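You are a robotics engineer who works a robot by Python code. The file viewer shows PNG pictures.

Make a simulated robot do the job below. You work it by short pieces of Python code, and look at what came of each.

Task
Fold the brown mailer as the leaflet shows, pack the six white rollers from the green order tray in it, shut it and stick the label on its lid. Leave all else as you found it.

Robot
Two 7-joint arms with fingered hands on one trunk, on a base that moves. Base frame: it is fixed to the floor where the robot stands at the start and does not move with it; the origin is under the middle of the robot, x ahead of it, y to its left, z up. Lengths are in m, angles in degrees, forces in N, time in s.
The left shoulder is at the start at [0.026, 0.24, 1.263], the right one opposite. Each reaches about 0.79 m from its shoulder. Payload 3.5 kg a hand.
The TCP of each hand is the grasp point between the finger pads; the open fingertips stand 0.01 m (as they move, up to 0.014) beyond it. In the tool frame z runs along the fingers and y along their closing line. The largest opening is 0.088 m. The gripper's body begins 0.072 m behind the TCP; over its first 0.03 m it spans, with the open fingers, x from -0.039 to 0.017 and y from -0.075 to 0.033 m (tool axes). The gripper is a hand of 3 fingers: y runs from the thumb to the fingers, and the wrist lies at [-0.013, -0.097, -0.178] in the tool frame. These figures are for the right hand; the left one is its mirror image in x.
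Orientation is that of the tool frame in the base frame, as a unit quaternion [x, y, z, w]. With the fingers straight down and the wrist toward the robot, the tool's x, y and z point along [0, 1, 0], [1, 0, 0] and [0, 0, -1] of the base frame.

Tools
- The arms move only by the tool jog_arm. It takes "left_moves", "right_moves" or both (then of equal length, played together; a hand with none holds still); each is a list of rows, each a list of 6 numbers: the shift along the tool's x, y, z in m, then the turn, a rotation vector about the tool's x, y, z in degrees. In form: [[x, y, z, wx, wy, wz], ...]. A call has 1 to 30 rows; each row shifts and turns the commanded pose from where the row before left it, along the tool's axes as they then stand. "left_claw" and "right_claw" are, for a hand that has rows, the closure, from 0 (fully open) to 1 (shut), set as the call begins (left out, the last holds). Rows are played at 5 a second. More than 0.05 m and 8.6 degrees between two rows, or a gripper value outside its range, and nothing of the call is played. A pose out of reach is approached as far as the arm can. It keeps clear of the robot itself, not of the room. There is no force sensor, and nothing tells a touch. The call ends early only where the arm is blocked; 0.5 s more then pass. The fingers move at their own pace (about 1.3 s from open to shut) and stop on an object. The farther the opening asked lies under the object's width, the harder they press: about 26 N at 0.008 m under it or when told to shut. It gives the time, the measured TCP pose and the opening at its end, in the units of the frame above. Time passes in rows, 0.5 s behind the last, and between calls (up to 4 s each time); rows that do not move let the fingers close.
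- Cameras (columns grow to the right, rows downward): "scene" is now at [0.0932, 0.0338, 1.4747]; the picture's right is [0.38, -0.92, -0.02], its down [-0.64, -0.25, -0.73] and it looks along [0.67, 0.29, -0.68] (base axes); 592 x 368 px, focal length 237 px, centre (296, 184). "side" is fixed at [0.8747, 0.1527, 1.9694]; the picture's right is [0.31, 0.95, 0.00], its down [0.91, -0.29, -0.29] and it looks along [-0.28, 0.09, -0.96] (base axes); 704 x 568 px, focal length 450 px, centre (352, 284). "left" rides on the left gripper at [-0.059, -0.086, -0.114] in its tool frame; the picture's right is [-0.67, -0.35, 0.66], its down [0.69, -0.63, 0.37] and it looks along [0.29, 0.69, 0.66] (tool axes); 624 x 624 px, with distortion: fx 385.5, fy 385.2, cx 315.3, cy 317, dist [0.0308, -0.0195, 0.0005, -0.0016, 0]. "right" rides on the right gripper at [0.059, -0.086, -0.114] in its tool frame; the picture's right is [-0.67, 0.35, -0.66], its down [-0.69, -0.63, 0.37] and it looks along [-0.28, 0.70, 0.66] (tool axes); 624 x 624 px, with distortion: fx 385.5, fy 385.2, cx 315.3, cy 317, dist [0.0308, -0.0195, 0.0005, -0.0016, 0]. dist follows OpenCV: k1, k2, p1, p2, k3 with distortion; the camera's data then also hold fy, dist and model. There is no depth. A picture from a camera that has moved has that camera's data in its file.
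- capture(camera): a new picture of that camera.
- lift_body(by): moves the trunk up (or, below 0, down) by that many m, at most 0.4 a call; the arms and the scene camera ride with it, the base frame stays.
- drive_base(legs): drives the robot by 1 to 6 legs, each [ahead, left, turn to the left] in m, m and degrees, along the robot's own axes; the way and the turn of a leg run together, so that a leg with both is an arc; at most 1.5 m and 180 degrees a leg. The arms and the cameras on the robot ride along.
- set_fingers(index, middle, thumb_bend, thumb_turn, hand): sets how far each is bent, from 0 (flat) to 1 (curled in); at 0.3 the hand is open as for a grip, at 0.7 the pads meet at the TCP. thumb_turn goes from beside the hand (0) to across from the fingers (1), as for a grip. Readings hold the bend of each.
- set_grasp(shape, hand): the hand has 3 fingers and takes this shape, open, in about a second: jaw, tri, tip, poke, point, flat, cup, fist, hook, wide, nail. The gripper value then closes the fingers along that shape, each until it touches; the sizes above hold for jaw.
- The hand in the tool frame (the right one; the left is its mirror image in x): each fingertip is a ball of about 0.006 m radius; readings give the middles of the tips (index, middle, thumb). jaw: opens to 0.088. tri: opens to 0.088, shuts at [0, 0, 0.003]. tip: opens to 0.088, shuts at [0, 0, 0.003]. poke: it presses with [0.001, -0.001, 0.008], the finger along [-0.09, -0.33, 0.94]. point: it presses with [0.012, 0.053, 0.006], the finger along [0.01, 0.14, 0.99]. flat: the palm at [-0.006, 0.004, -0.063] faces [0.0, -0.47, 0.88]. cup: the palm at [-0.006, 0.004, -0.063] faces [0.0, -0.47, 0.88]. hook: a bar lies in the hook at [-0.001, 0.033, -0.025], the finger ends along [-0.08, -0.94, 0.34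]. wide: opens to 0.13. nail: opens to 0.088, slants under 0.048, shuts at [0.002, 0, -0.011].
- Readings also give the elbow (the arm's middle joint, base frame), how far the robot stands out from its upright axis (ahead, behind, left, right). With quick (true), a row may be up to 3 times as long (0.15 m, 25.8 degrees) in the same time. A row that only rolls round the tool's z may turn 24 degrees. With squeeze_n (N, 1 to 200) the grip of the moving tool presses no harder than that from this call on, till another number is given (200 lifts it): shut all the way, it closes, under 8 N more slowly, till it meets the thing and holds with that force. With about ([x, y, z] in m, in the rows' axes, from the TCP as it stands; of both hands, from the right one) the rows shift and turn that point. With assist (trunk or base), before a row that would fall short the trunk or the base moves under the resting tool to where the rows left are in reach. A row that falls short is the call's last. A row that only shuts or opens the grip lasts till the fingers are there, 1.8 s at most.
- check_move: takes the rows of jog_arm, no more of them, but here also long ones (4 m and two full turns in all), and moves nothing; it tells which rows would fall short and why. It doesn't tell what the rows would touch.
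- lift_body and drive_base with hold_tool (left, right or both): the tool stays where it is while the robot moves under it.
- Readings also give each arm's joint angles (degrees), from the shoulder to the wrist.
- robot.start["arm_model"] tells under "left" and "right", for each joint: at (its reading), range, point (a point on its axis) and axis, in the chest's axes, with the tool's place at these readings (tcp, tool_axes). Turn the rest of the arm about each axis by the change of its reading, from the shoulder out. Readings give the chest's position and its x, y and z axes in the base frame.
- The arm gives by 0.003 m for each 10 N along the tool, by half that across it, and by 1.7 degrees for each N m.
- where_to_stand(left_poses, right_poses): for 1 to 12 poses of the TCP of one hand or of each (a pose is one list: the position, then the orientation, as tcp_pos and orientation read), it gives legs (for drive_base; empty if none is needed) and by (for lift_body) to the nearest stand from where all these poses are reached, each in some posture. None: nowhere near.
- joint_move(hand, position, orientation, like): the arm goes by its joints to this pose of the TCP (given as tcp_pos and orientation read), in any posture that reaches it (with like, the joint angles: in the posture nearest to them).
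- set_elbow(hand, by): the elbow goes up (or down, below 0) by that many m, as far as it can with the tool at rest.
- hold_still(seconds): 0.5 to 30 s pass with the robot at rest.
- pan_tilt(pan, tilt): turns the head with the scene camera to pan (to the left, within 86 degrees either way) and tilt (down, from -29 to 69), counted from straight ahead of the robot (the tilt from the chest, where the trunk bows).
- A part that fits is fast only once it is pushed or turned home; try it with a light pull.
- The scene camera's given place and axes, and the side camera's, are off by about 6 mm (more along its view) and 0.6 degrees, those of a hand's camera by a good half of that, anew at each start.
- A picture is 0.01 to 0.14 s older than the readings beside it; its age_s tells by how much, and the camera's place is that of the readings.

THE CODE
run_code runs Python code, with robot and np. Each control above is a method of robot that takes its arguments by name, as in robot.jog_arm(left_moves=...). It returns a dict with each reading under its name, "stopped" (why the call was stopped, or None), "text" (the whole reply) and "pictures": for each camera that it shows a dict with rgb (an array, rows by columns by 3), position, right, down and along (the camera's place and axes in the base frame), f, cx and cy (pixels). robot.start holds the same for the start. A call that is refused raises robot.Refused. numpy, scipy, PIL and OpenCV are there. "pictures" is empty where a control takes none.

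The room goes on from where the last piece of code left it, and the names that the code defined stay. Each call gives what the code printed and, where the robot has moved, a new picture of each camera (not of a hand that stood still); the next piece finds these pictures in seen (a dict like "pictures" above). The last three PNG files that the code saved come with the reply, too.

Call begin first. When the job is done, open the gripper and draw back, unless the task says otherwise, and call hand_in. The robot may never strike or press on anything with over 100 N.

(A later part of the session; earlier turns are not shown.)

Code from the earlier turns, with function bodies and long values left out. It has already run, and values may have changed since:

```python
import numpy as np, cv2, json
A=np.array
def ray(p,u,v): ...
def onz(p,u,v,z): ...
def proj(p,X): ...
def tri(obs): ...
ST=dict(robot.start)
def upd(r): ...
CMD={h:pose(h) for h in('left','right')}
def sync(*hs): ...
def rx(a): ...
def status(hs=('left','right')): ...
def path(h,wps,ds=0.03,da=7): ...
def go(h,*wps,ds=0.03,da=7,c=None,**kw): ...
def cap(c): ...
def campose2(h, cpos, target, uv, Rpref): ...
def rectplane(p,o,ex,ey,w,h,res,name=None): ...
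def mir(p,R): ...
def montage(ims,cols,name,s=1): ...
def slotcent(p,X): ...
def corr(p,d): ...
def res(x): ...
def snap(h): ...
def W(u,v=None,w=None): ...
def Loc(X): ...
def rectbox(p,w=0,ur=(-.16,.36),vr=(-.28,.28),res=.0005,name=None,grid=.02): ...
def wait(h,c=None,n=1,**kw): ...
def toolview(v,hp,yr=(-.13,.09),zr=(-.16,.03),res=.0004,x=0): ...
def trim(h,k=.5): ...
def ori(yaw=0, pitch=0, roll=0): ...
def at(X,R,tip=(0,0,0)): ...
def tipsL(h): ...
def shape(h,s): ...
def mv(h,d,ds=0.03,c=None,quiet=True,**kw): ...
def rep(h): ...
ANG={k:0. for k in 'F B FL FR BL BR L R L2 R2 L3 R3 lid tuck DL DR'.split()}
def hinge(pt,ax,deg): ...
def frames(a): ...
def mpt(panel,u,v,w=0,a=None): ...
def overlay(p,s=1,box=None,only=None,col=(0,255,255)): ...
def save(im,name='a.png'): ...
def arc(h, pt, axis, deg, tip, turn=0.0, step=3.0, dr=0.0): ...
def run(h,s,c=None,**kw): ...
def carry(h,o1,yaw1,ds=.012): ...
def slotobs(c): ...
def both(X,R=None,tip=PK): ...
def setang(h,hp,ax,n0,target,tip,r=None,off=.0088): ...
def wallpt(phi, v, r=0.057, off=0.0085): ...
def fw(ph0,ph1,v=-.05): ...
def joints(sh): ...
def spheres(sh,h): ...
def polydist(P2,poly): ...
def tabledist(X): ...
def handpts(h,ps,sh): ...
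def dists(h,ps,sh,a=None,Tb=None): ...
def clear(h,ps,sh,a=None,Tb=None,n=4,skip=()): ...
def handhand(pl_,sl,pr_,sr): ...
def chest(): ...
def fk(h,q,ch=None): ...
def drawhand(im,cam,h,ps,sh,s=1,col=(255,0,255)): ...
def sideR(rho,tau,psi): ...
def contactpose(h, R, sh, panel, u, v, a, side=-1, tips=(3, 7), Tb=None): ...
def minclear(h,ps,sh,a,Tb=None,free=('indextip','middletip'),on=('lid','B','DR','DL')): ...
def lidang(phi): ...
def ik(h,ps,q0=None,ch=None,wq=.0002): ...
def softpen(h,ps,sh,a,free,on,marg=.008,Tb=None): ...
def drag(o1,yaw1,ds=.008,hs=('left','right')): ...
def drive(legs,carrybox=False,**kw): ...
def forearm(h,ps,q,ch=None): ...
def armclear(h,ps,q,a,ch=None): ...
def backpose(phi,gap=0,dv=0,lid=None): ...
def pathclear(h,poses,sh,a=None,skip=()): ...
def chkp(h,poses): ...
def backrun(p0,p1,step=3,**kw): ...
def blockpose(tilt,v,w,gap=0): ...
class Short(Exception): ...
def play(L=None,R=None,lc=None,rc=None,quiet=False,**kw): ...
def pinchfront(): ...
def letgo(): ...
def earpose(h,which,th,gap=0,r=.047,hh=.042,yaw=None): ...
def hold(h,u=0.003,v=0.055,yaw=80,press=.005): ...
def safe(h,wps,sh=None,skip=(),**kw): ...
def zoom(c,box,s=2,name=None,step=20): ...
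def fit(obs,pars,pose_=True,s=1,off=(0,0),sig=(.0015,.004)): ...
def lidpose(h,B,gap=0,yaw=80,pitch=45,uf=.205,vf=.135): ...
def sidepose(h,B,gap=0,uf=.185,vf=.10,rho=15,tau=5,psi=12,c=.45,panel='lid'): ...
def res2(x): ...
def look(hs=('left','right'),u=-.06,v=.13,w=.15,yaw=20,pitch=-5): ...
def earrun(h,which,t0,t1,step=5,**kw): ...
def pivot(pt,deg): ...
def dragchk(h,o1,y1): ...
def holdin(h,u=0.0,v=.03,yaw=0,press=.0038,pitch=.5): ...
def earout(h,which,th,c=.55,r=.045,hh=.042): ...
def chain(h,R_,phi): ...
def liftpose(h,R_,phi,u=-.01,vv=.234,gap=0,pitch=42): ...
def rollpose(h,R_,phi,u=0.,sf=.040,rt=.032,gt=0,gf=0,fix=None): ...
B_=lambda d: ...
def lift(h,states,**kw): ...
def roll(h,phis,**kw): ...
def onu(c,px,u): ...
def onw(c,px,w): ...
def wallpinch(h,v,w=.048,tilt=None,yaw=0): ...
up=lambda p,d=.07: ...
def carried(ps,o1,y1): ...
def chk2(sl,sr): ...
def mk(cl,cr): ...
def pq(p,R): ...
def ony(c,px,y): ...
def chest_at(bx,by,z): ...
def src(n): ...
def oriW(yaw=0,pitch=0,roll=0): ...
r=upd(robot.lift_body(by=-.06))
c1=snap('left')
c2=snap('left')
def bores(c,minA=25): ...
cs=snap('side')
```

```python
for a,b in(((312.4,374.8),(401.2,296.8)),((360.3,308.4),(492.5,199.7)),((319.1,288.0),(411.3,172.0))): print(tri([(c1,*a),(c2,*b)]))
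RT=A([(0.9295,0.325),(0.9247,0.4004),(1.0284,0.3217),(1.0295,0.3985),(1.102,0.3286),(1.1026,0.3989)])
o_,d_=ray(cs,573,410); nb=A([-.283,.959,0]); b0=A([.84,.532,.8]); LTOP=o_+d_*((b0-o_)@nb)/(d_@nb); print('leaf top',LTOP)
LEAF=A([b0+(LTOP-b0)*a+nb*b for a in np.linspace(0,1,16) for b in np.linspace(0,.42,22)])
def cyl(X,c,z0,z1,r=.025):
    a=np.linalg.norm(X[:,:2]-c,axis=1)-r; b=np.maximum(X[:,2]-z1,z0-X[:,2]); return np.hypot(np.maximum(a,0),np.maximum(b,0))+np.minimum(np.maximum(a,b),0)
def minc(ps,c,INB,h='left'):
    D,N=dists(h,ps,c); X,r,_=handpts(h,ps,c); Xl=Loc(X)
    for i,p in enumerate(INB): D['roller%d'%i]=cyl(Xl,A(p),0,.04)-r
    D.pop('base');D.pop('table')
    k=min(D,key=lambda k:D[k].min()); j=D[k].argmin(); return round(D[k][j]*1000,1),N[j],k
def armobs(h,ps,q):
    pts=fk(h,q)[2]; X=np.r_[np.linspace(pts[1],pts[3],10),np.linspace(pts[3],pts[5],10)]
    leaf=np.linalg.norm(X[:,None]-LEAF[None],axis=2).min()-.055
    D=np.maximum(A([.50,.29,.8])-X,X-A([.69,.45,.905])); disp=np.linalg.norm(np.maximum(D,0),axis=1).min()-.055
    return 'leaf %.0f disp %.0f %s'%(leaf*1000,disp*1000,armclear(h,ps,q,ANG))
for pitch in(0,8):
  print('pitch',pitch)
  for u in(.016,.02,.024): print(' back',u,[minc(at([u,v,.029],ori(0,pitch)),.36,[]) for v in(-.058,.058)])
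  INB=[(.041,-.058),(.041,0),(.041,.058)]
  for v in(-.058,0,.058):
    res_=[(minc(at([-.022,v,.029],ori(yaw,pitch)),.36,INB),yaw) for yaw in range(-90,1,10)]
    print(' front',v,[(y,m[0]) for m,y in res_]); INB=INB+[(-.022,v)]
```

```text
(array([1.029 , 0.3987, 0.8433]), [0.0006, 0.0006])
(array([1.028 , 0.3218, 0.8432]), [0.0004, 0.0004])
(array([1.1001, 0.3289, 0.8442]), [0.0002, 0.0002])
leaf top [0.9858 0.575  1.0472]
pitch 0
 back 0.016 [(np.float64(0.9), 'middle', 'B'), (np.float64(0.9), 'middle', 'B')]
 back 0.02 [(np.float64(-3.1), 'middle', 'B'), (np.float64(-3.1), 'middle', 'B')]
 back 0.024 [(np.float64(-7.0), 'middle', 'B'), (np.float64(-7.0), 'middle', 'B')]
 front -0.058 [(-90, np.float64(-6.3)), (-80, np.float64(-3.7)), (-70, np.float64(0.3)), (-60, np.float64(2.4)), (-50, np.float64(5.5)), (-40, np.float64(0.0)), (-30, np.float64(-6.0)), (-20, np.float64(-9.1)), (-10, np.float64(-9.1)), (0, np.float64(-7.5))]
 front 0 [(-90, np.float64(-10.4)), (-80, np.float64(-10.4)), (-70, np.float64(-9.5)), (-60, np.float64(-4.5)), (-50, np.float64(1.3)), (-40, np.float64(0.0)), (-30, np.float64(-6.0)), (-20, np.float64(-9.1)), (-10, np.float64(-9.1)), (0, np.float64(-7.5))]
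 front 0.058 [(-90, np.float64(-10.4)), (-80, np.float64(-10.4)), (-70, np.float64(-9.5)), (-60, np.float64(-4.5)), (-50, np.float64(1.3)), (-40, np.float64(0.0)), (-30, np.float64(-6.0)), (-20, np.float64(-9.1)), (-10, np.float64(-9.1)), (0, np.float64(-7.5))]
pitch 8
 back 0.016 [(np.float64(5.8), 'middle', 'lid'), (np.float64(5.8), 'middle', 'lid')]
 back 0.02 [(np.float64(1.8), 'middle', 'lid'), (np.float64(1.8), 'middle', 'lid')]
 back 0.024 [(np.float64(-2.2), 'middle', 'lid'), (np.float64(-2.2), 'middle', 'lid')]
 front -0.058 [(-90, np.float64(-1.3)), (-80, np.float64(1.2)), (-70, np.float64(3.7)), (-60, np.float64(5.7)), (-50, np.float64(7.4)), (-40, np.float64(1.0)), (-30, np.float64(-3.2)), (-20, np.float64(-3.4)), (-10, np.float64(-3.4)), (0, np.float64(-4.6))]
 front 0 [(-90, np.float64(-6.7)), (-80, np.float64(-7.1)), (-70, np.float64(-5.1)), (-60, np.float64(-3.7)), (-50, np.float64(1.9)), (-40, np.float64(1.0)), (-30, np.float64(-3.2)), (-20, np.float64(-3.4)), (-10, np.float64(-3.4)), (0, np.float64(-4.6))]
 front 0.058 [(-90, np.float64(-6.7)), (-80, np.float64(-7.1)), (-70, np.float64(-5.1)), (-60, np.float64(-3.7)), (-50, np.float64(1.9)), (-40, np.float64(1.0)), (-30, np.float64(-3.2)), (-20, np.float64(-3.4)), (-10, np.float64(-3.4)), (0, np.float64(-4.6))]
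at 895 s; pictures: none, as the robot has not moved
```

```python
for pitch in(0,8):
  print('pitch',pitch)
  INB=[(.041,-.058),(.041,0),(.041,.058)]
  for v in(.058,0,-.058):
    res_=[(minc(at([-.022,v,.029],ori(yaw,pitch)),.36,INB),yaw) for yaw in range(-70,-29,5)]
    print(' front',v,[(y,float(m[0])) for m,y in res_]); INB=INB+[(-.022,v)]
def graspP(i,yaw,pitch,dz=.014):
    R=oriW(yaw,pitch); return (A([*RT[i],.8432-dz])-R.apply([.001,0,0])-A([0,0,0]),R)
def trayclear(ps,c,left_):
    X,r,N=handpts('left',ps,c); return [round(float((cyl(X,RT[j],.803,.8432)-r).min()*1000)) for j in left_]
q0=A(ST['left_joint angles'])
for i,yaw,pitch,rest in((0,-25,8,[1,2,3,4,5]),(1,-25,8,[2,3,4,5]),(2,-35,8,[3,4,5]),(3,-40,0,[4,5]),(4,0,6,[5]),(5,0,6,[]),(4,0,8,[5]),(5,0,8,[]),(4,5,4,[5]),(5,10,4,[])):
    ps=graspP(i,yaw,pitch); q,e,el=ik('left',ps,q0); print(i,yaw,pitch,round(e*1000,1),el.round(2),q.round(0),trayclear(ps,.28,rest),armobs('left',ps,q))
```

```text
pitch 0
 front 0.058 [(-70, 0.4), (-65, 1.9), (-60, 3.6), (-55, 5.7), (-50, 7.1), (-45, 3.5), (-40, 0.0), (-35, -3.2), (-30, -6.0)]
 front 0 [(-70, -6.1), (-65, -4.4), (-60, -1.1), (-55, 2.4), (-50, 6.0), (-45, 3.5), (-40, 0.0), (-35, -3.2), (-30, -6.0)]
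 front -0.058 [(-70, -6.1), (-65, -4.4), (-60, -1.1), (-55, 2.4), (-50, 5.5), (-45, 3.5), (-40, 0.0), (-35, -3.2), (-30, -6.0)]
pitch 8
 front 0.058 [(-70, -2.8), (-65, -1.2), (-60, 0.7), (-55, 2.8), (-50, 5.3), (-45, 4.0), (-40, 1.0), (-35, -1.6), (-30, -3.2)]
 front 0 [(-70, -8.7), (-65, -5.2), (-60, -1.6), (-55, 2.1), (-50, 5.8), (-45, 4.0), (-40, 1.0), (-35, -1.6), (-30, -3.2)]
 front -0.058 [(-70, -8.7), (-65, -5.2), (-60, -1.6), (-55, 2.1), (-50, 5.8), (-45, 4.0), (-40, 1.0), (-35, -1.6), (-30, -3.2)]
0 -25 8 0.0 [0.6  0.56 0.99] [ 75.  66. -53.  95.  80. -58.  41.] [36, 26, 70, 100, 124] leaf 141 disp 36 arm-table:144
1 -25 8 0.0 [0.57 0.59 1.  ] [ 69.  74. -49.  93.  90. -53.  26.] [59, 32, 117, 105] leaf 92 disp 56 arm-table:150
2 -35 8 0.0 [0.66 0.48 0.98] [ 85.  48. -51.  54. 102. -59.  -2.] [33, 10, 69] leaf 100 disp 24 arm-table:139
3 -40 0 0.0 [0.68 0.45 1.  ] [ 91.  43. -45.  27. 112. -77. -22.] [26, 8] leaf 42 disp 42 arm-table:160
4 0 6 5.3 [0.69 0.34 1.01] [102.  26. -77.  11.  99. -50.  23.] [42] leaf 168 disp 55 arm-DL:147
5 0 6 8.7 [0.69 0.38 1.01] [ 99.  32. -67.  11.  97. -50.  13.] [] leaf 103 disp 54 arm-table:153
4 0 8 0.5 [0.69 0.34 1.01] [101.  26. -73.  11.  95. -48.  23.] [42] leaf 167 disp 53 arm-DL:147
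5 0 8 3.9 [0.69 0.38 1.01] [ 99.  32. -66.  11.  96. -48.  12.] [] leaf 102 disp 52 arm-table:149
4 5 4 9.9 [0.69 0.34 1.02] [102.  25. -73.  11.  92. -53.  32.] [38] leaf 177 disp 56 arm-DL:140
5 10 4 11.8 [0.69 0.37 1.02] [100.  30. -73.  11.  94. -53.  30.] [] leaf 121 disp 56 arm-table:156
at 895 s; pictures: none, as the robot has not moved
```

```python
WP=campose2('right',W([-.03,-.235,.27]),W([0,0,.02]),(215,190),ori(60,0))
print(WP[0],WP[1].as_euler('zyx',degrees=True),clear('right',WP,.5),handhand(at([.016,-.058,.029],ori(0,8)),.4,WP,.5),handhand(at([-.022,-.058,.029],ori(-50,0)),.4,WP,.5))
q,e,el=ik('right',WP); print(q.round(0),e,el)
safe('right',[WP],.5,quiet=True)
G=graspP(0,-25,8)
safe('left',[up(G,.07)],.28,c=.28,quiet=True); trim('left')
go('left',up(G,.03),ds=.015,quiet=True)
cl=snap('left'); print([(b,onz(cl,b[0],b[1],.8432).round(4)[:2].tolist()) for b in bores(cl)]); status(); print(ST['left_elbow'])
cr=snap('right'); save(overlay(cr,2),'a.png')
```

```text
[ 0.7052 -0.1583  0.9426] [-136.9186   -9.2045  179.0016] middle-DR:-7 middletip-DR:6 index-DR:10 indextip-DR:18 palm/index:82 index/index:89
[-18. 115.  45. 118. 142. -67.   9.] 2.094292637636891e-07 [ 0.4381 -0.3931  1.1394]
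clear middle-DR:-7 at 3/4
clear thumbtip-table:86 at 4/5
[((252.7, 600.3, 1587), [0.9263, 0.4005]), ((345.6, 415.8, 1756), [0.9305, 0.326]), ((248.4, 347.2, 111), [1.0302, 0.3288]), ((207.7, 325.3, 26), [1.1057, 0.3351])]
left p [0.9301 0.3239 0.8592] err mm [ 1.  -0.2  0. ] rot [ 0.2 -0.2  0.1] w 0.0631 J [76.2, 66.4, -49.8, 95.9, 83.6, -63.3, 41.5]
right p [ 0.707  -0.1568  0.9415] err mm [ 1.8  1.5 -1.1] rot [-0.1  0.1 -0. ] w 0.0432 J [-3.0, 116.8, 28.6, 119.2, 143.8, -63.7, 6.3]
[0.5987, 0.5666, 0.9963]
at 899 s; pictures: scene, right, left, side, a.png
```

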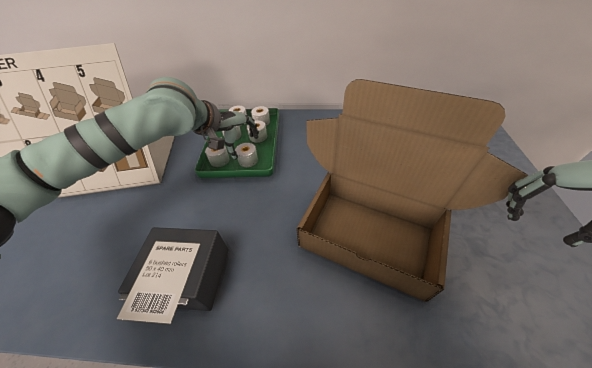

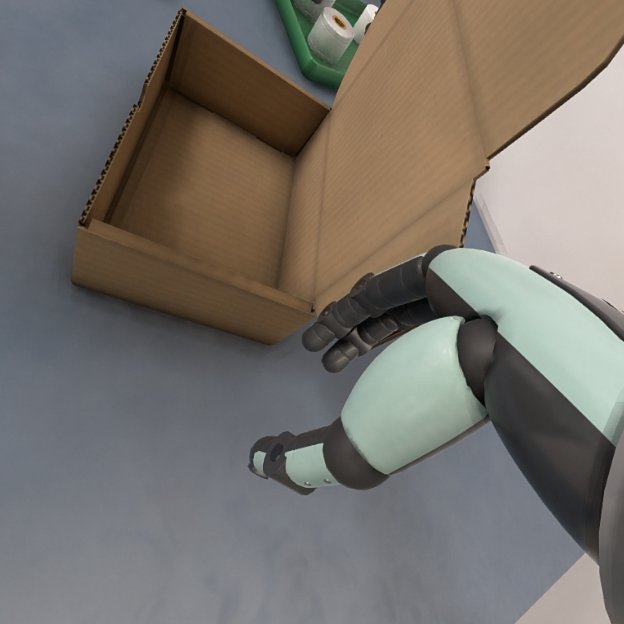

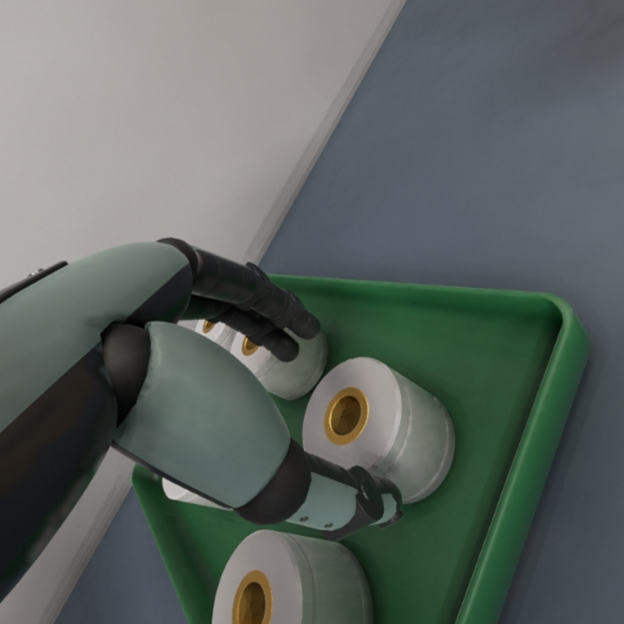

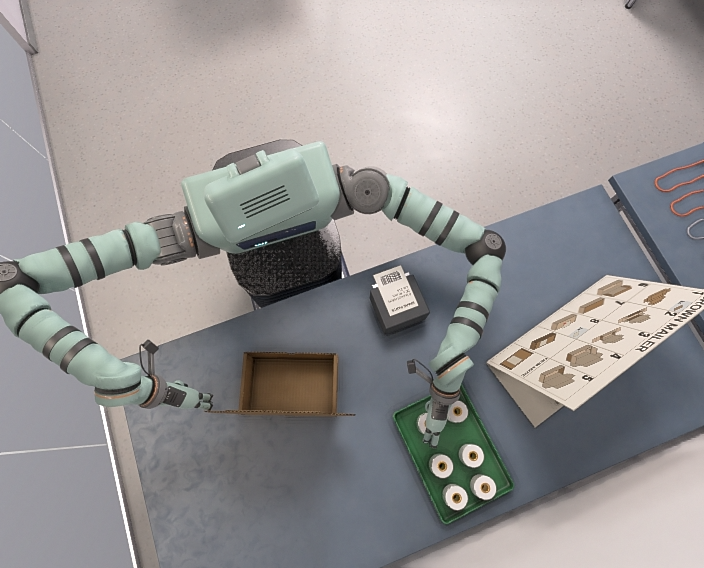

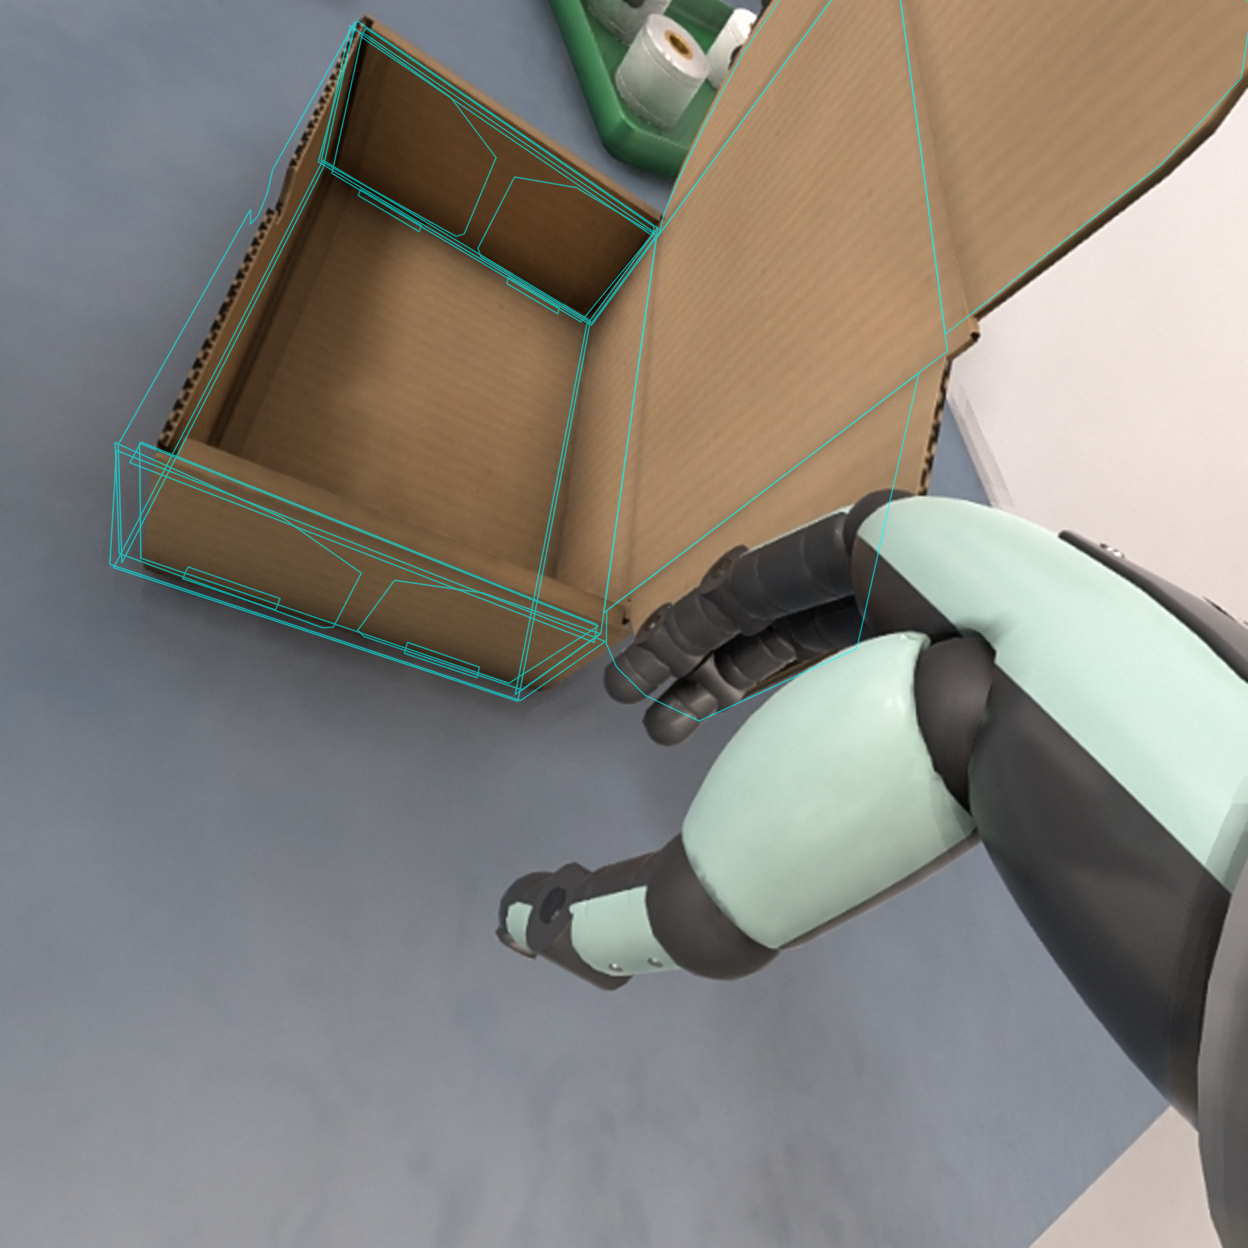

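```python
def safe(h,wps,sh=None,skip=(),lim=3,**kw):
    s=path(h,wps); t=chkp(h,s)
    if sh is not None:
        c_=pathclear(h,s,sh,skip=skip); print('clear',c_)
        if float(c_.split(':')[1].split()[0])<lim: raise Short()
    if not t.startswith('every'): print(t); raise Short()
    go(h,*wps,**kw)
mv('right',[-.015,-.035,.0],ds=.012)
RT[0]=(.9303,.3257); G=graspP(0,-25,8)
go('left',G,ds=.008,quiet=True)
wait('left',c=1,n=2,squeeze_n=12); status(['left']); print(ST['left_bend'],ST['left_fingertips'])
go('left',up(G,.012),ds=.006,quiet=True); go('left',up(G,.07),ds=.015)
cl=snap('left');cr=snap('right'); print(bores(cl)); save(overlay(cr,2),'a.png')
```

```text
left p [0.9289 0.3231 0.83  ] err mm [-1.  -1.7  0.8] rot [-0.1 -0.1  0.3] w 0.043 J [72.9, 65.0, -50.2, 95.1, 79.9, -59.7, 40.7]
[0.52, 0.51, 0.49, 1.0] [[-0.0048, 0.025, 0.0029], [0.0097, 0.0264, 0.0038], [0.0002, -0.0314, 0.0029]]
left p [0.9294 0.3225 0.8995] err mm [-0.5 -2.3  0.3] rot [-0.1 -0.1  0.3] w 0.0417 J [80.3, 67.6, -48.6, 95.7, 89.2, -67.8, 42.1]
[(324.8, 605.5, 1238), (293.8, 393.9, 1656)]
at 906 s; pictures: scene, right, left, side, a.png
```

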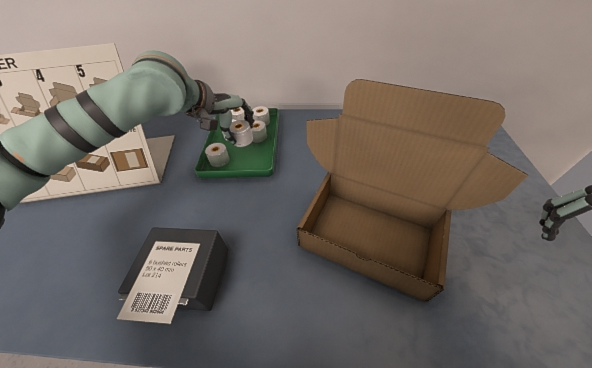

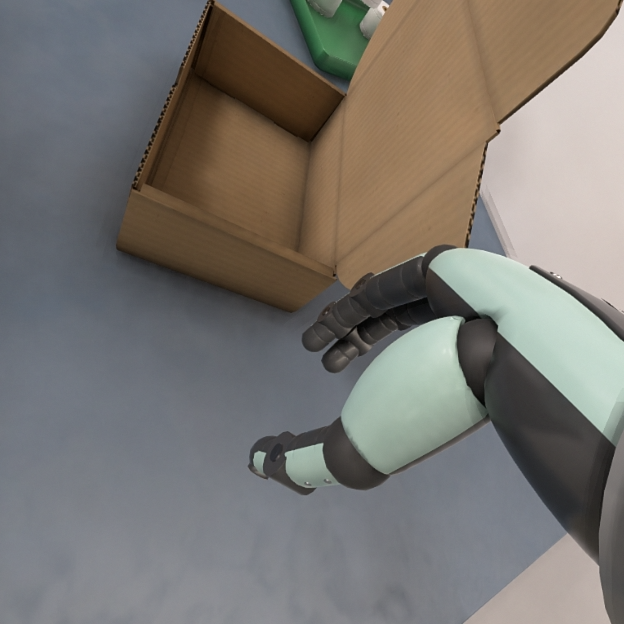

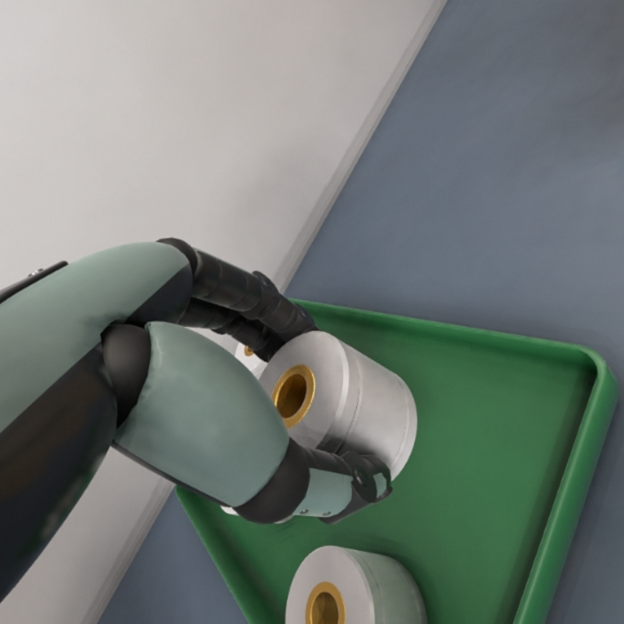

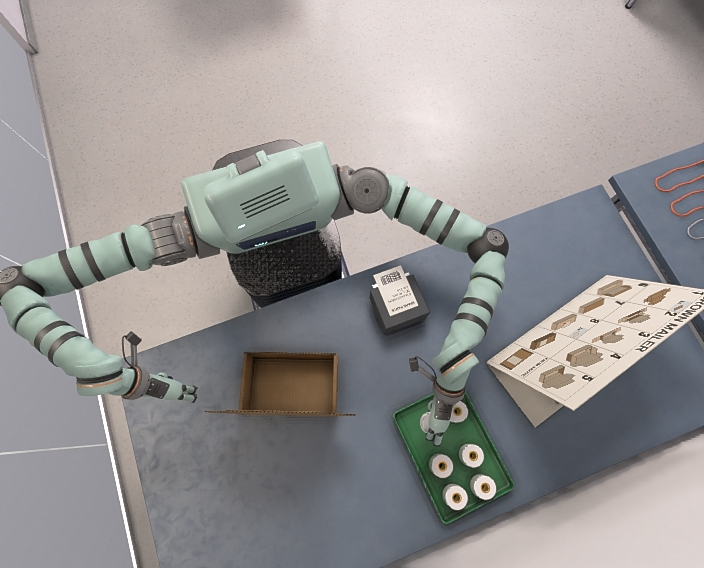

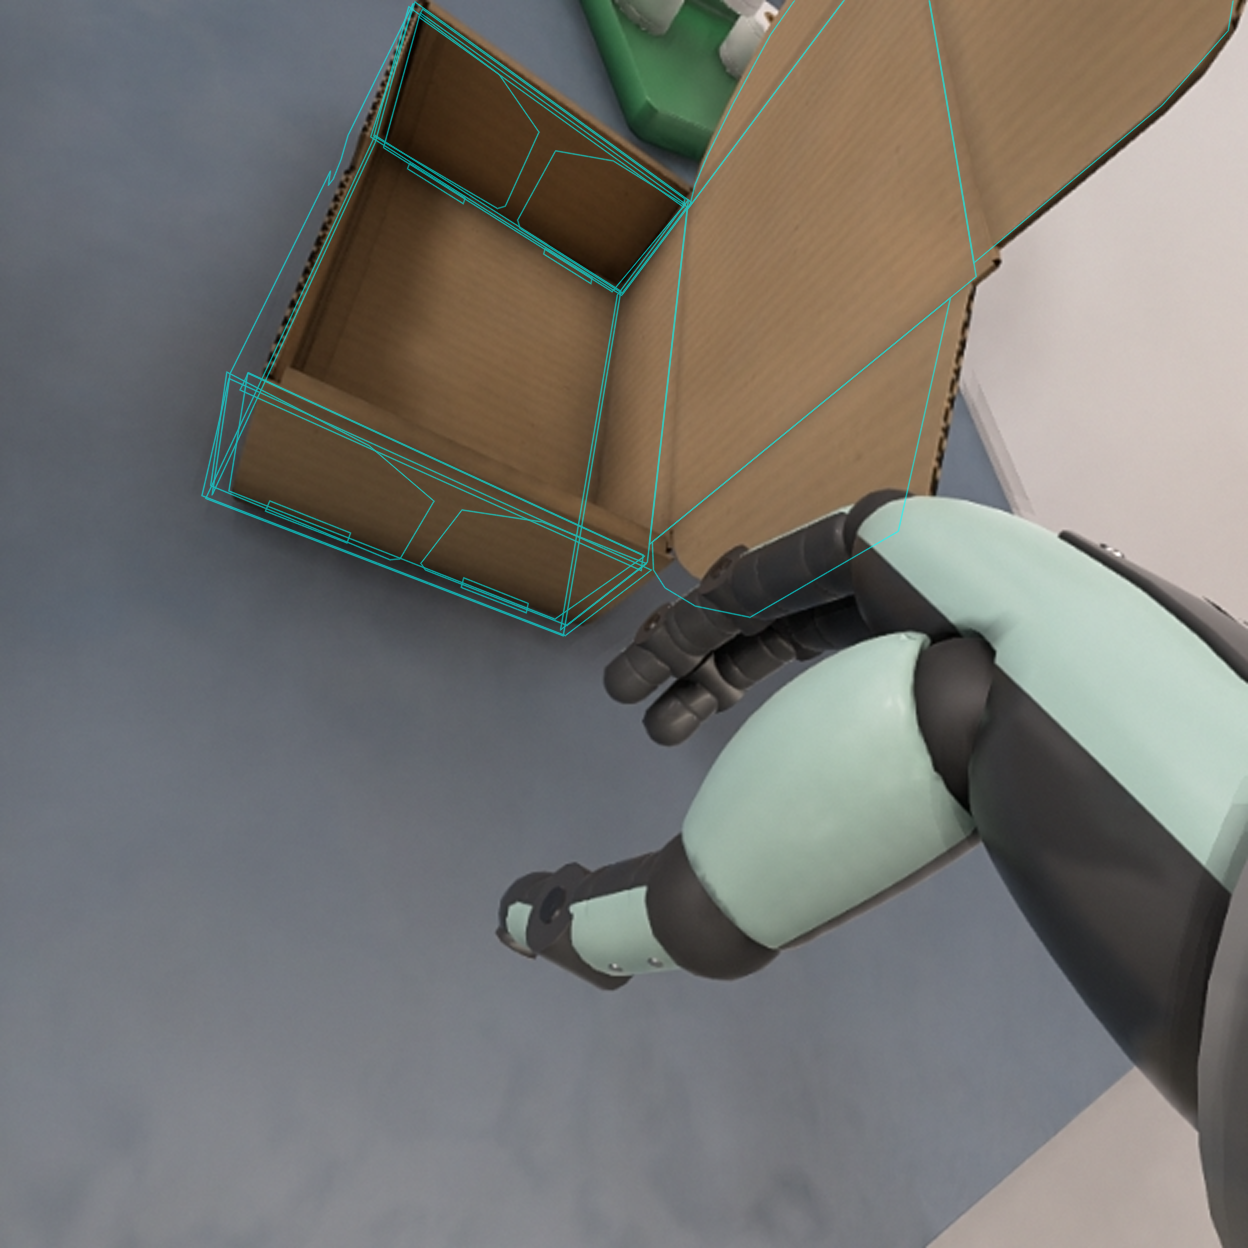

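```python
obs=[(cr,('R',-.0725,-.113,-.002),(235,498)),(cr,('R',.0725,-.113,-.002),(586,622)),(cr,('F',-.138,-.11),(269,377)),(cr,('F',-.138,.11),(421,4)),(cr,('lid',.277,-.102),(996,258)),(cr,('base',.070,.1035),(621,281))]
fit(obs,[],s=2)
def drawcyl(im,c,top,ax,s=2,col=(255,0,255)):
    ax=A(ax)/np.linalg.norm(ax); e1=np.cross(ax,[1,0,0]); e1/=np.linalg.norm(e1); e2=np.cross(ax,e1); t=np.linspace(0,2*np.pi,60)[:,None]
    for r_,d in((.025,0),(.025,.04),(.0085,0)):
        uv=(proj(c,top-ax*d+r_*(np.cos(t)*e1+np.sin(t)*e2))+.5)*s-.5; cv2.polylines(im,[(uv*16).astype(np.int32)],False,col,1,cv2.LINE_AA,4)
    return im
im=cv2.resize(cl['rgb'],None,fx=2,fy=2,interpolation=cv2.INTER_CUBIC)
p,R=cl['tcp']; drawcyl(im,cl,p+R.apply([.001,-.002,0])+A([0,0,.0135]),[0,0,1]); save(im[560:1100,440:980],'a.png'); save(overlay(cr,2,(80,0,520,340)),'b.png')
```

```text
box [0.7409 0.0364 0.8025] -18.53 {} res [ 0.3 -0.1  1.   0.4  0.9 -1.5 -1.7 -2.8 -0.7  1.2  0.3  3.6]
  cam [-0.1  0.1  0.2] [ 0.09 -0.26  0.18]
at 906 s; pictures: a.png, b.png
```

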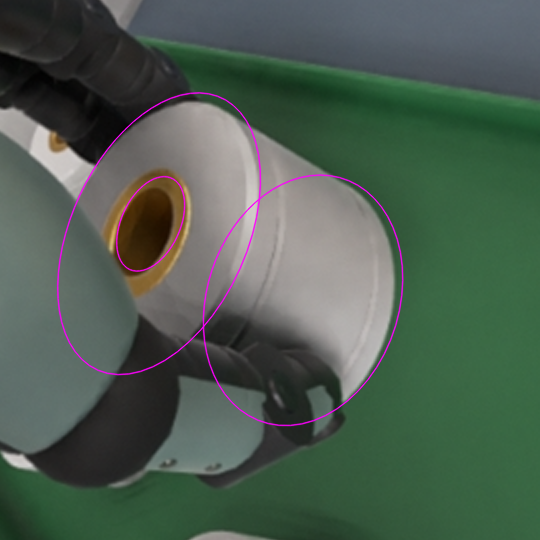

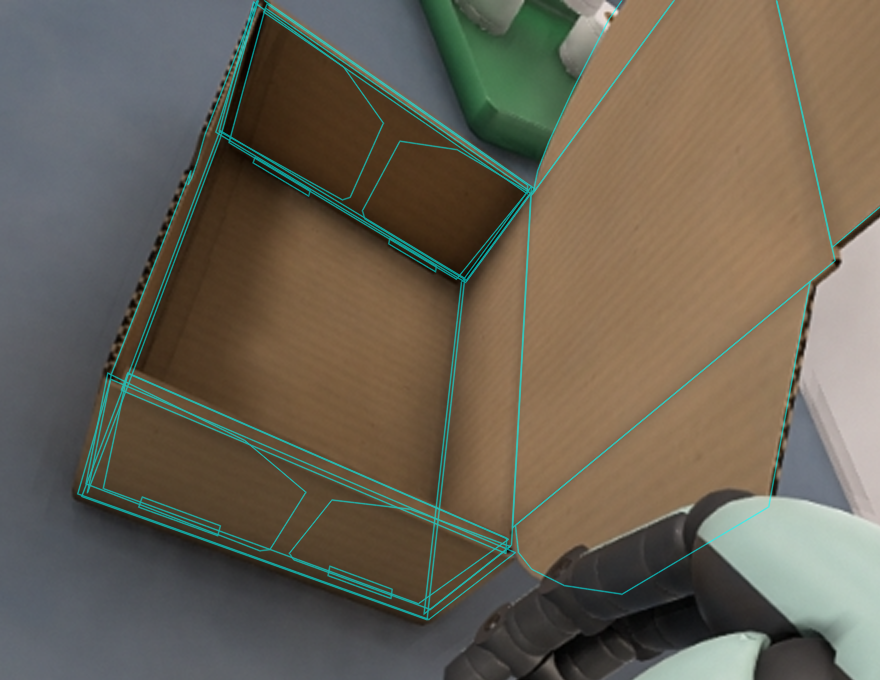

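```python
def placeP(u,v,yaw,pitch,w=.0268):
    R=ori(yaw,pitch); return (W([u,v,w])-R.apply([.001,-.002,0])*A([1,1,0]),R)
def tobox(P,yaw,pitch,h0=.10):
    p=CMD['left'][0]
    wps=[(A([p[0]-.01,p[1],.925]),CMD['left'][1]),at([-.04,.19,.125],ori(min(yaw,-10)*.7,pitch)),(P[0]+B_([-.012,0,0])+A([0,0,h0]),P[1])]
    safe('left',wps,.45,quiet=True); trim('left')
    print(ST['left_elbow'],ST['left_joint angles'],ST['left_opening'] if 'left_opening' in ST else '')
P=placeP(.016,-.058,-5,8); print(minc(P,.36,[]))
tobox(P,-5,8)
go('left',up(P,.05),ds=.015); cl=snap('left'); save(overlay(cl,2),'a.png')
```

```text
(np.float64(3.1), 'middle', 'B')
clear middle-lid:16 at 16/17
[0.6856, 0.3155, 1.0828] [113.6, 23.8, -70.0, 108.8, 87.5, -107.1, 120.4] 
left p [ 0.7391 -0.0239  0.8802] err mm [0.  1.5 0.9] rot [-0.2  0.2  0.1] w 0.0415 J [107.6, 22.5, -73.4, 107.8, 78.7, -103.4, 118.7]
at 911 s; pictures: scene, left, side, a.png
```

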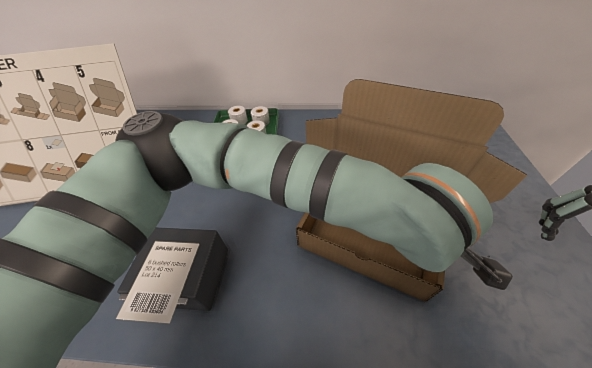

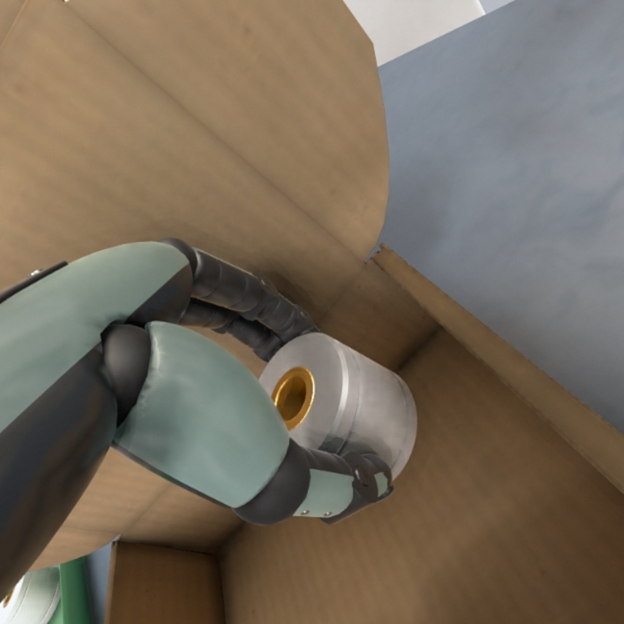

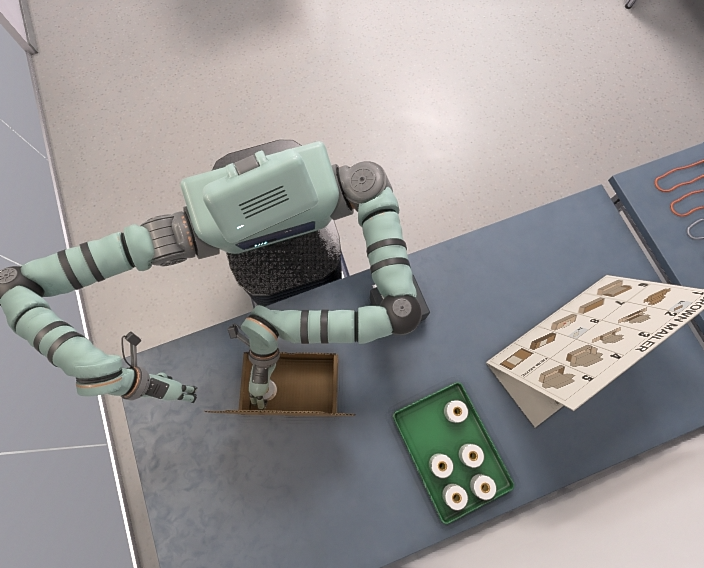

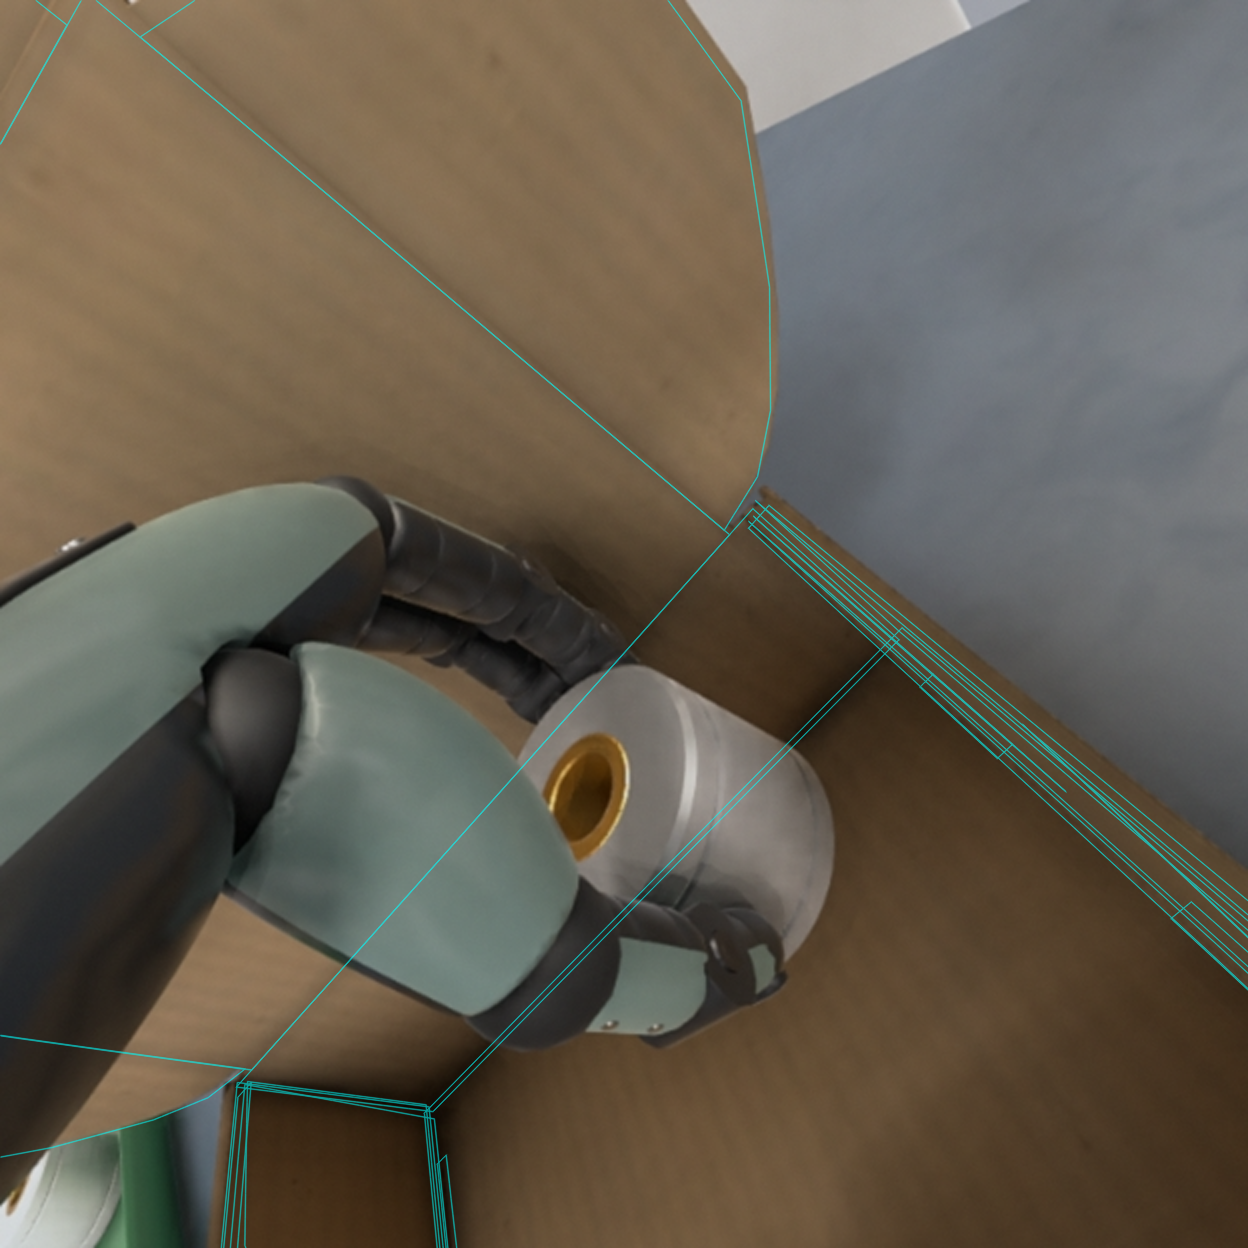

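```python
def setdown(P,c=.38):
    go('left',up(P,.012),ds=.012,quiet=True); trim('left'); go('left',P,ds=.004,quiet=True); rep('left')
    wait('left',c=c,n=2); rep('left')
    go('left',up(P,.025),ds=.008,quiet=True); go('left',(P[0]+B_([-.015,0,.10]),P[1]),ds=.025,quiet=True)
def totray(i,yaw,pitch,c=.28,dz=.014):
    G=graspP(i,yaw,pitch,dz)
    safe('left',[at([-.04,.19,.125],ori(-10,pitch)),(A([G[0][0]-.01,G[0][1],.925]),G[1]),up(G,.06)],c,c=c,quiet=True); trim('left')
    go('left',up(G,.03),ds=.015,quiet=True); trim('left')
    cl=snap('left'); b=[onz(cl,b[0],b[1],.8432) for b in bores(cl,600)]; b=min(b,key=lambda x:np.linalg.norm(x[:2]-RT[i]))
    print('seen',b.round(4),'was',RT[i],'elbow',ST['left_elbow'])
    if np.linalg.norm(b[:2]-RT[i])>.005: raise Short()
    RT[i]=b[:2]; return graspP(i,yaw,pitch,dz)
def grab(G):
    go('left',G,ds=.008,quiet=True); wait('left',c=1,n=2,squeeze_n=12); status(['left'])
    go('left',up(G,.012),ds=.006,quiet=True); go('left',up(G,.07),ds=.015)
    cl=snap('left'); im=cv2.resize(cl['rgb'],None,fx=2,fy=2,interpolation=cv2.INTER_CUBIC); p,R=cl['tcp']
    drawcyl(im,cl,p+R.apply([.001,-.002,0])+A([0,0,.0135]),[0,0,1]); save(im[560:1100,440:980],'a.png')
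setdown(P)
G=totray(1,-20,8)
```

```text
l cmd [ 17.9 -59.2  26.8] err [-0.   1.1  0.5] tips [[41.7, -64.8, 26.9], [44.6, -51.4, 27.9], [-11.9, -54.7, 19.6]] bend [0.53, 0.52, 0.49, 1.0]
l cmd [ 17.9 -59.2  26.8] err [-0.5  1.2  0.5] tips [[50.7, -67.1, 27.3], [50.6, -52.3, 28.2], [-16.8, -55.0, 20.2]] bend [0.45, 0.45, 0.44, 0.99]
clear middle-lid:21 at 0/19
seen [0.9225 0.4016 0.8432] was [0.9247 0.4004] elbow [0.5608, 0.597, 1.0073]
at 923 s; pictures: scene, left, side
```

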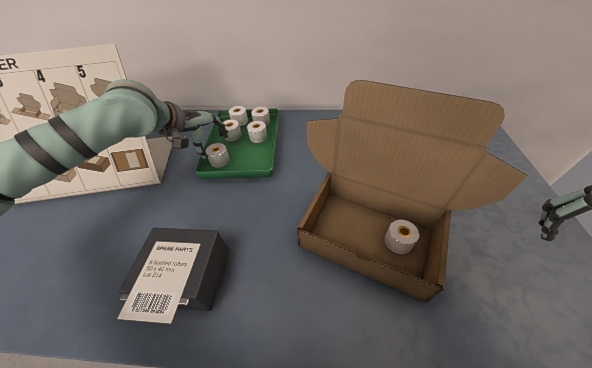

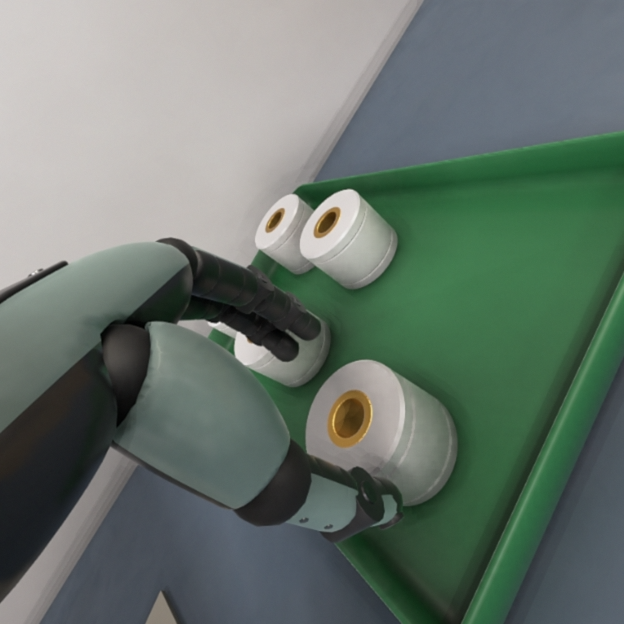

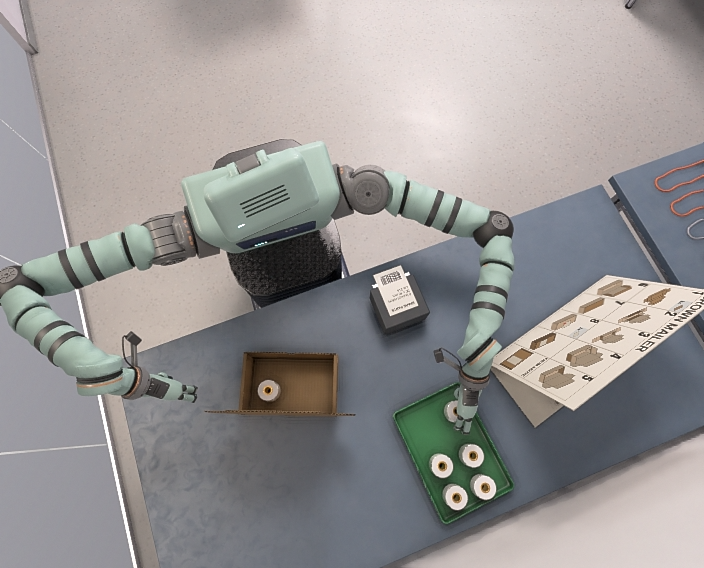

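```python
print(tri([(c1,563,318),(cs,393.5,413)]),tri([(c1,428,566),(cs,459.5,383.5)]))
cl=snap('left')
for px in((600,320),(480,590),(400,620),(340,545)): print(onz(cl,*px,.825).round(3))
X,r,N=handpts('left',G,.28); print(X[N.index('thumbtip')].round(4),X[N.index('middletip')].round(4))
```

```text
(array([0.884 , 0.255 , 0.8263]), [0.0011, 0.0011]) (array([0.8685, 0.4419, 0.7971]), [0.001, 0.001])
[0.874 0.328 0.825]
[0.862 0.415 0.825]
[0.876 0.441 0.825]
[0.908 0.444 0.825]
[0.8868 0.4135 0.8218] [0.9607 0.3961 0.8315]
at 923 s; pictures: none, as the robot has not moved
```

```python
grab(G)
P=placeP(.016,.001,-5,8); tobox(P,-5,8)
go('left',up(P,.05),ds=.015); cl=snap('left')
print([(b,(Loc(onz(cl,b[0],b[1],.8425))*1000).round(1).tolist()) for b in bores(cl,300)])
```

```text
left p [0.924  0.4005 0.8298] err mm [ 1.9 -0.1  0.6] rot [ 0.  0. -0.] w 0.0447 J [67.0, 73.2, -46.4, 94.9, 83.8, -56.1, 35.6]
left p [0.9223 0.4022 0.9005] err mm [0.2 1.6 1.3] rot [ 0.2 -0.   0.1] w 0.0429 J [74.1, 76.3, -44.7, 95.5, 93.0, -64.8, 36.7]
clear middle-lid:16 at 15/16
[0.6901, 0.3789, 1.0724] [108.0, 34.1, -66.8, 116.7, 87.2, -106.8, 115.6] 
left p [0.758  0.0301 0.8787] err mm [ 0.2 -0.5 -0.6] rot [-0.2 -0.4 -0.1] w 0.043 J [101.4, 32.0, -70.2, 115.0, 76.6, -102.9, 113.5]
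[((297.3, 391.4, 1969), [74.3, 30.5, 40.0]), ((483.2, 340.8, 2309), [13.8, -55.4, 40.0]), ((560.3, 198.6, 1023), [36.0, -116.2, 40.0])]
at 934 s; pictures: scene, left, side, a.png
```

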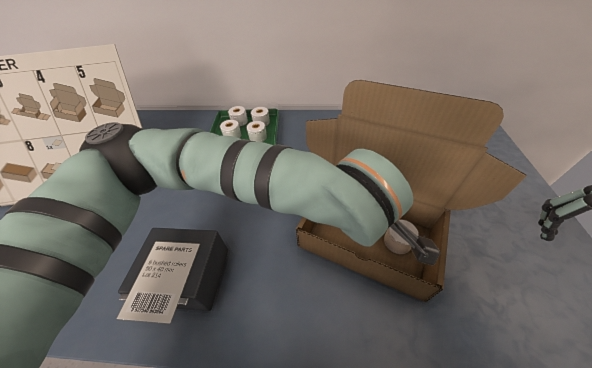

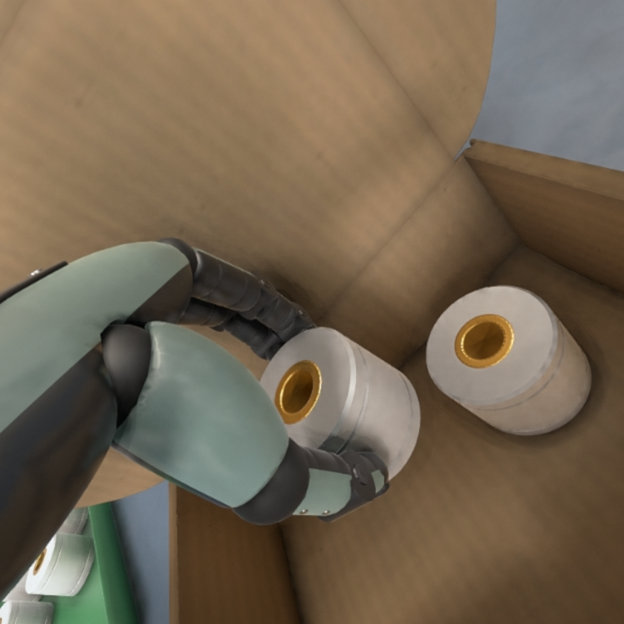

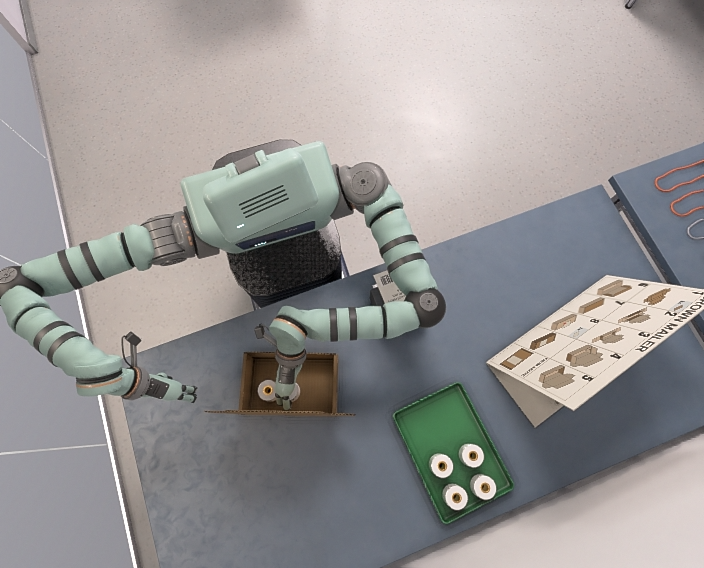

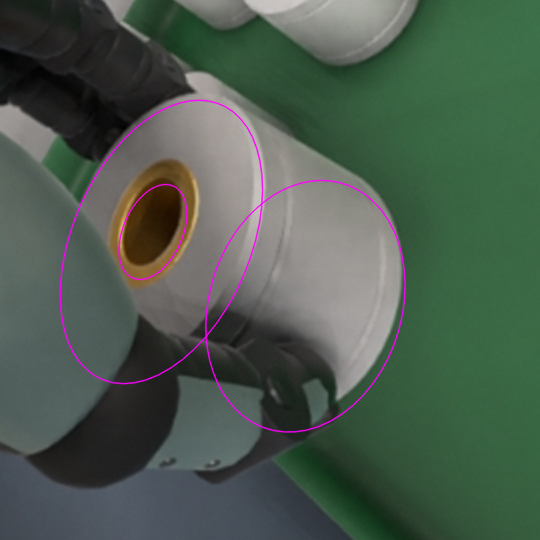

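```python
P=placeP(.016,.002,-5,8); setdown(P)
G=totray(2,-30,8); print(trayclear(G,.28,[3,4,5]))
grab(G)
P=placeP(.016,.060,-5,8); tobox(P,-5,8)
go('left',up(P,.05),ds=.015); cl=snap('left')
print([(b,(Loc(onz(cl,b[0],b[1],.8425))*1000).round(1).tolist()) for b in bores(cl,300)])
```

```text
l cmd [17.9  0.8 26.8] err [0.6 0.6 0.3] tips [[44.7, -5.8, 27.1], [46.9, 7.8, 28.7], [-11.0, 4.1, 21.1]] bend [0.51, 0.51, 0.52, 1.0]
l cmd [17.9  0.8 26.8] err [ 0.5  0.5 -0.9] tips [[50.8, -6.7, 27.3], [51.9, 8.2, 27.3], [-15.6, 4.7, 19.4]] bend [0.45, 0.45, 0.46, 0.99]
clear middle-lid:23 at 0/19
seen [1.0265 0.3228 0.8432] was [1.0284 0.3217] elbow [0.6554, 0.4833, 0.9848]
[37, 8, 65]
left p [1.0273 0.3206 0.8295] err mm [ 1.3 -1.3  0.3] rot [ 0.2 -0.  -0.1] w 0.0441 J [81.5, 47.2, -45.2, 59.2, 91.8, -61.2, 8.8]
left p [1.0263 0.3216 0.8996] err mm [ 0.3 -0.3  0.4] rot [0.1 0.1 0.1] w 0.0432 J [87.9, 49.3, -43.9, 59.5, 96.1, -69.9, 13.0]
clear middle-lid:16 at 14/15
[0.6772, 0.4313, 1.0599] [102.6, 44.0, -63.2, 121.2, 86.2, -102.8, 107.5] 
left p [0.7773 0.086  0.8802] err mm [ 0.7 -0.5  0.9] rot [ 0.2  0.  -0.3] w 0.0431 J [96.4, 41.9, -66.3, 120.2, 76.4, -99.8, 106.0]
[((294.5, 392.1, 1742), [75.2, 91.7, 40.0]), ((483.1, 332.9, 2190), [15.3, 1.4, 40.0]), ((598.9, 221.3, 2279), [14.5, -53.5, 40.0])]
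at 956 s; pictures: scene, left, side, a.png
```

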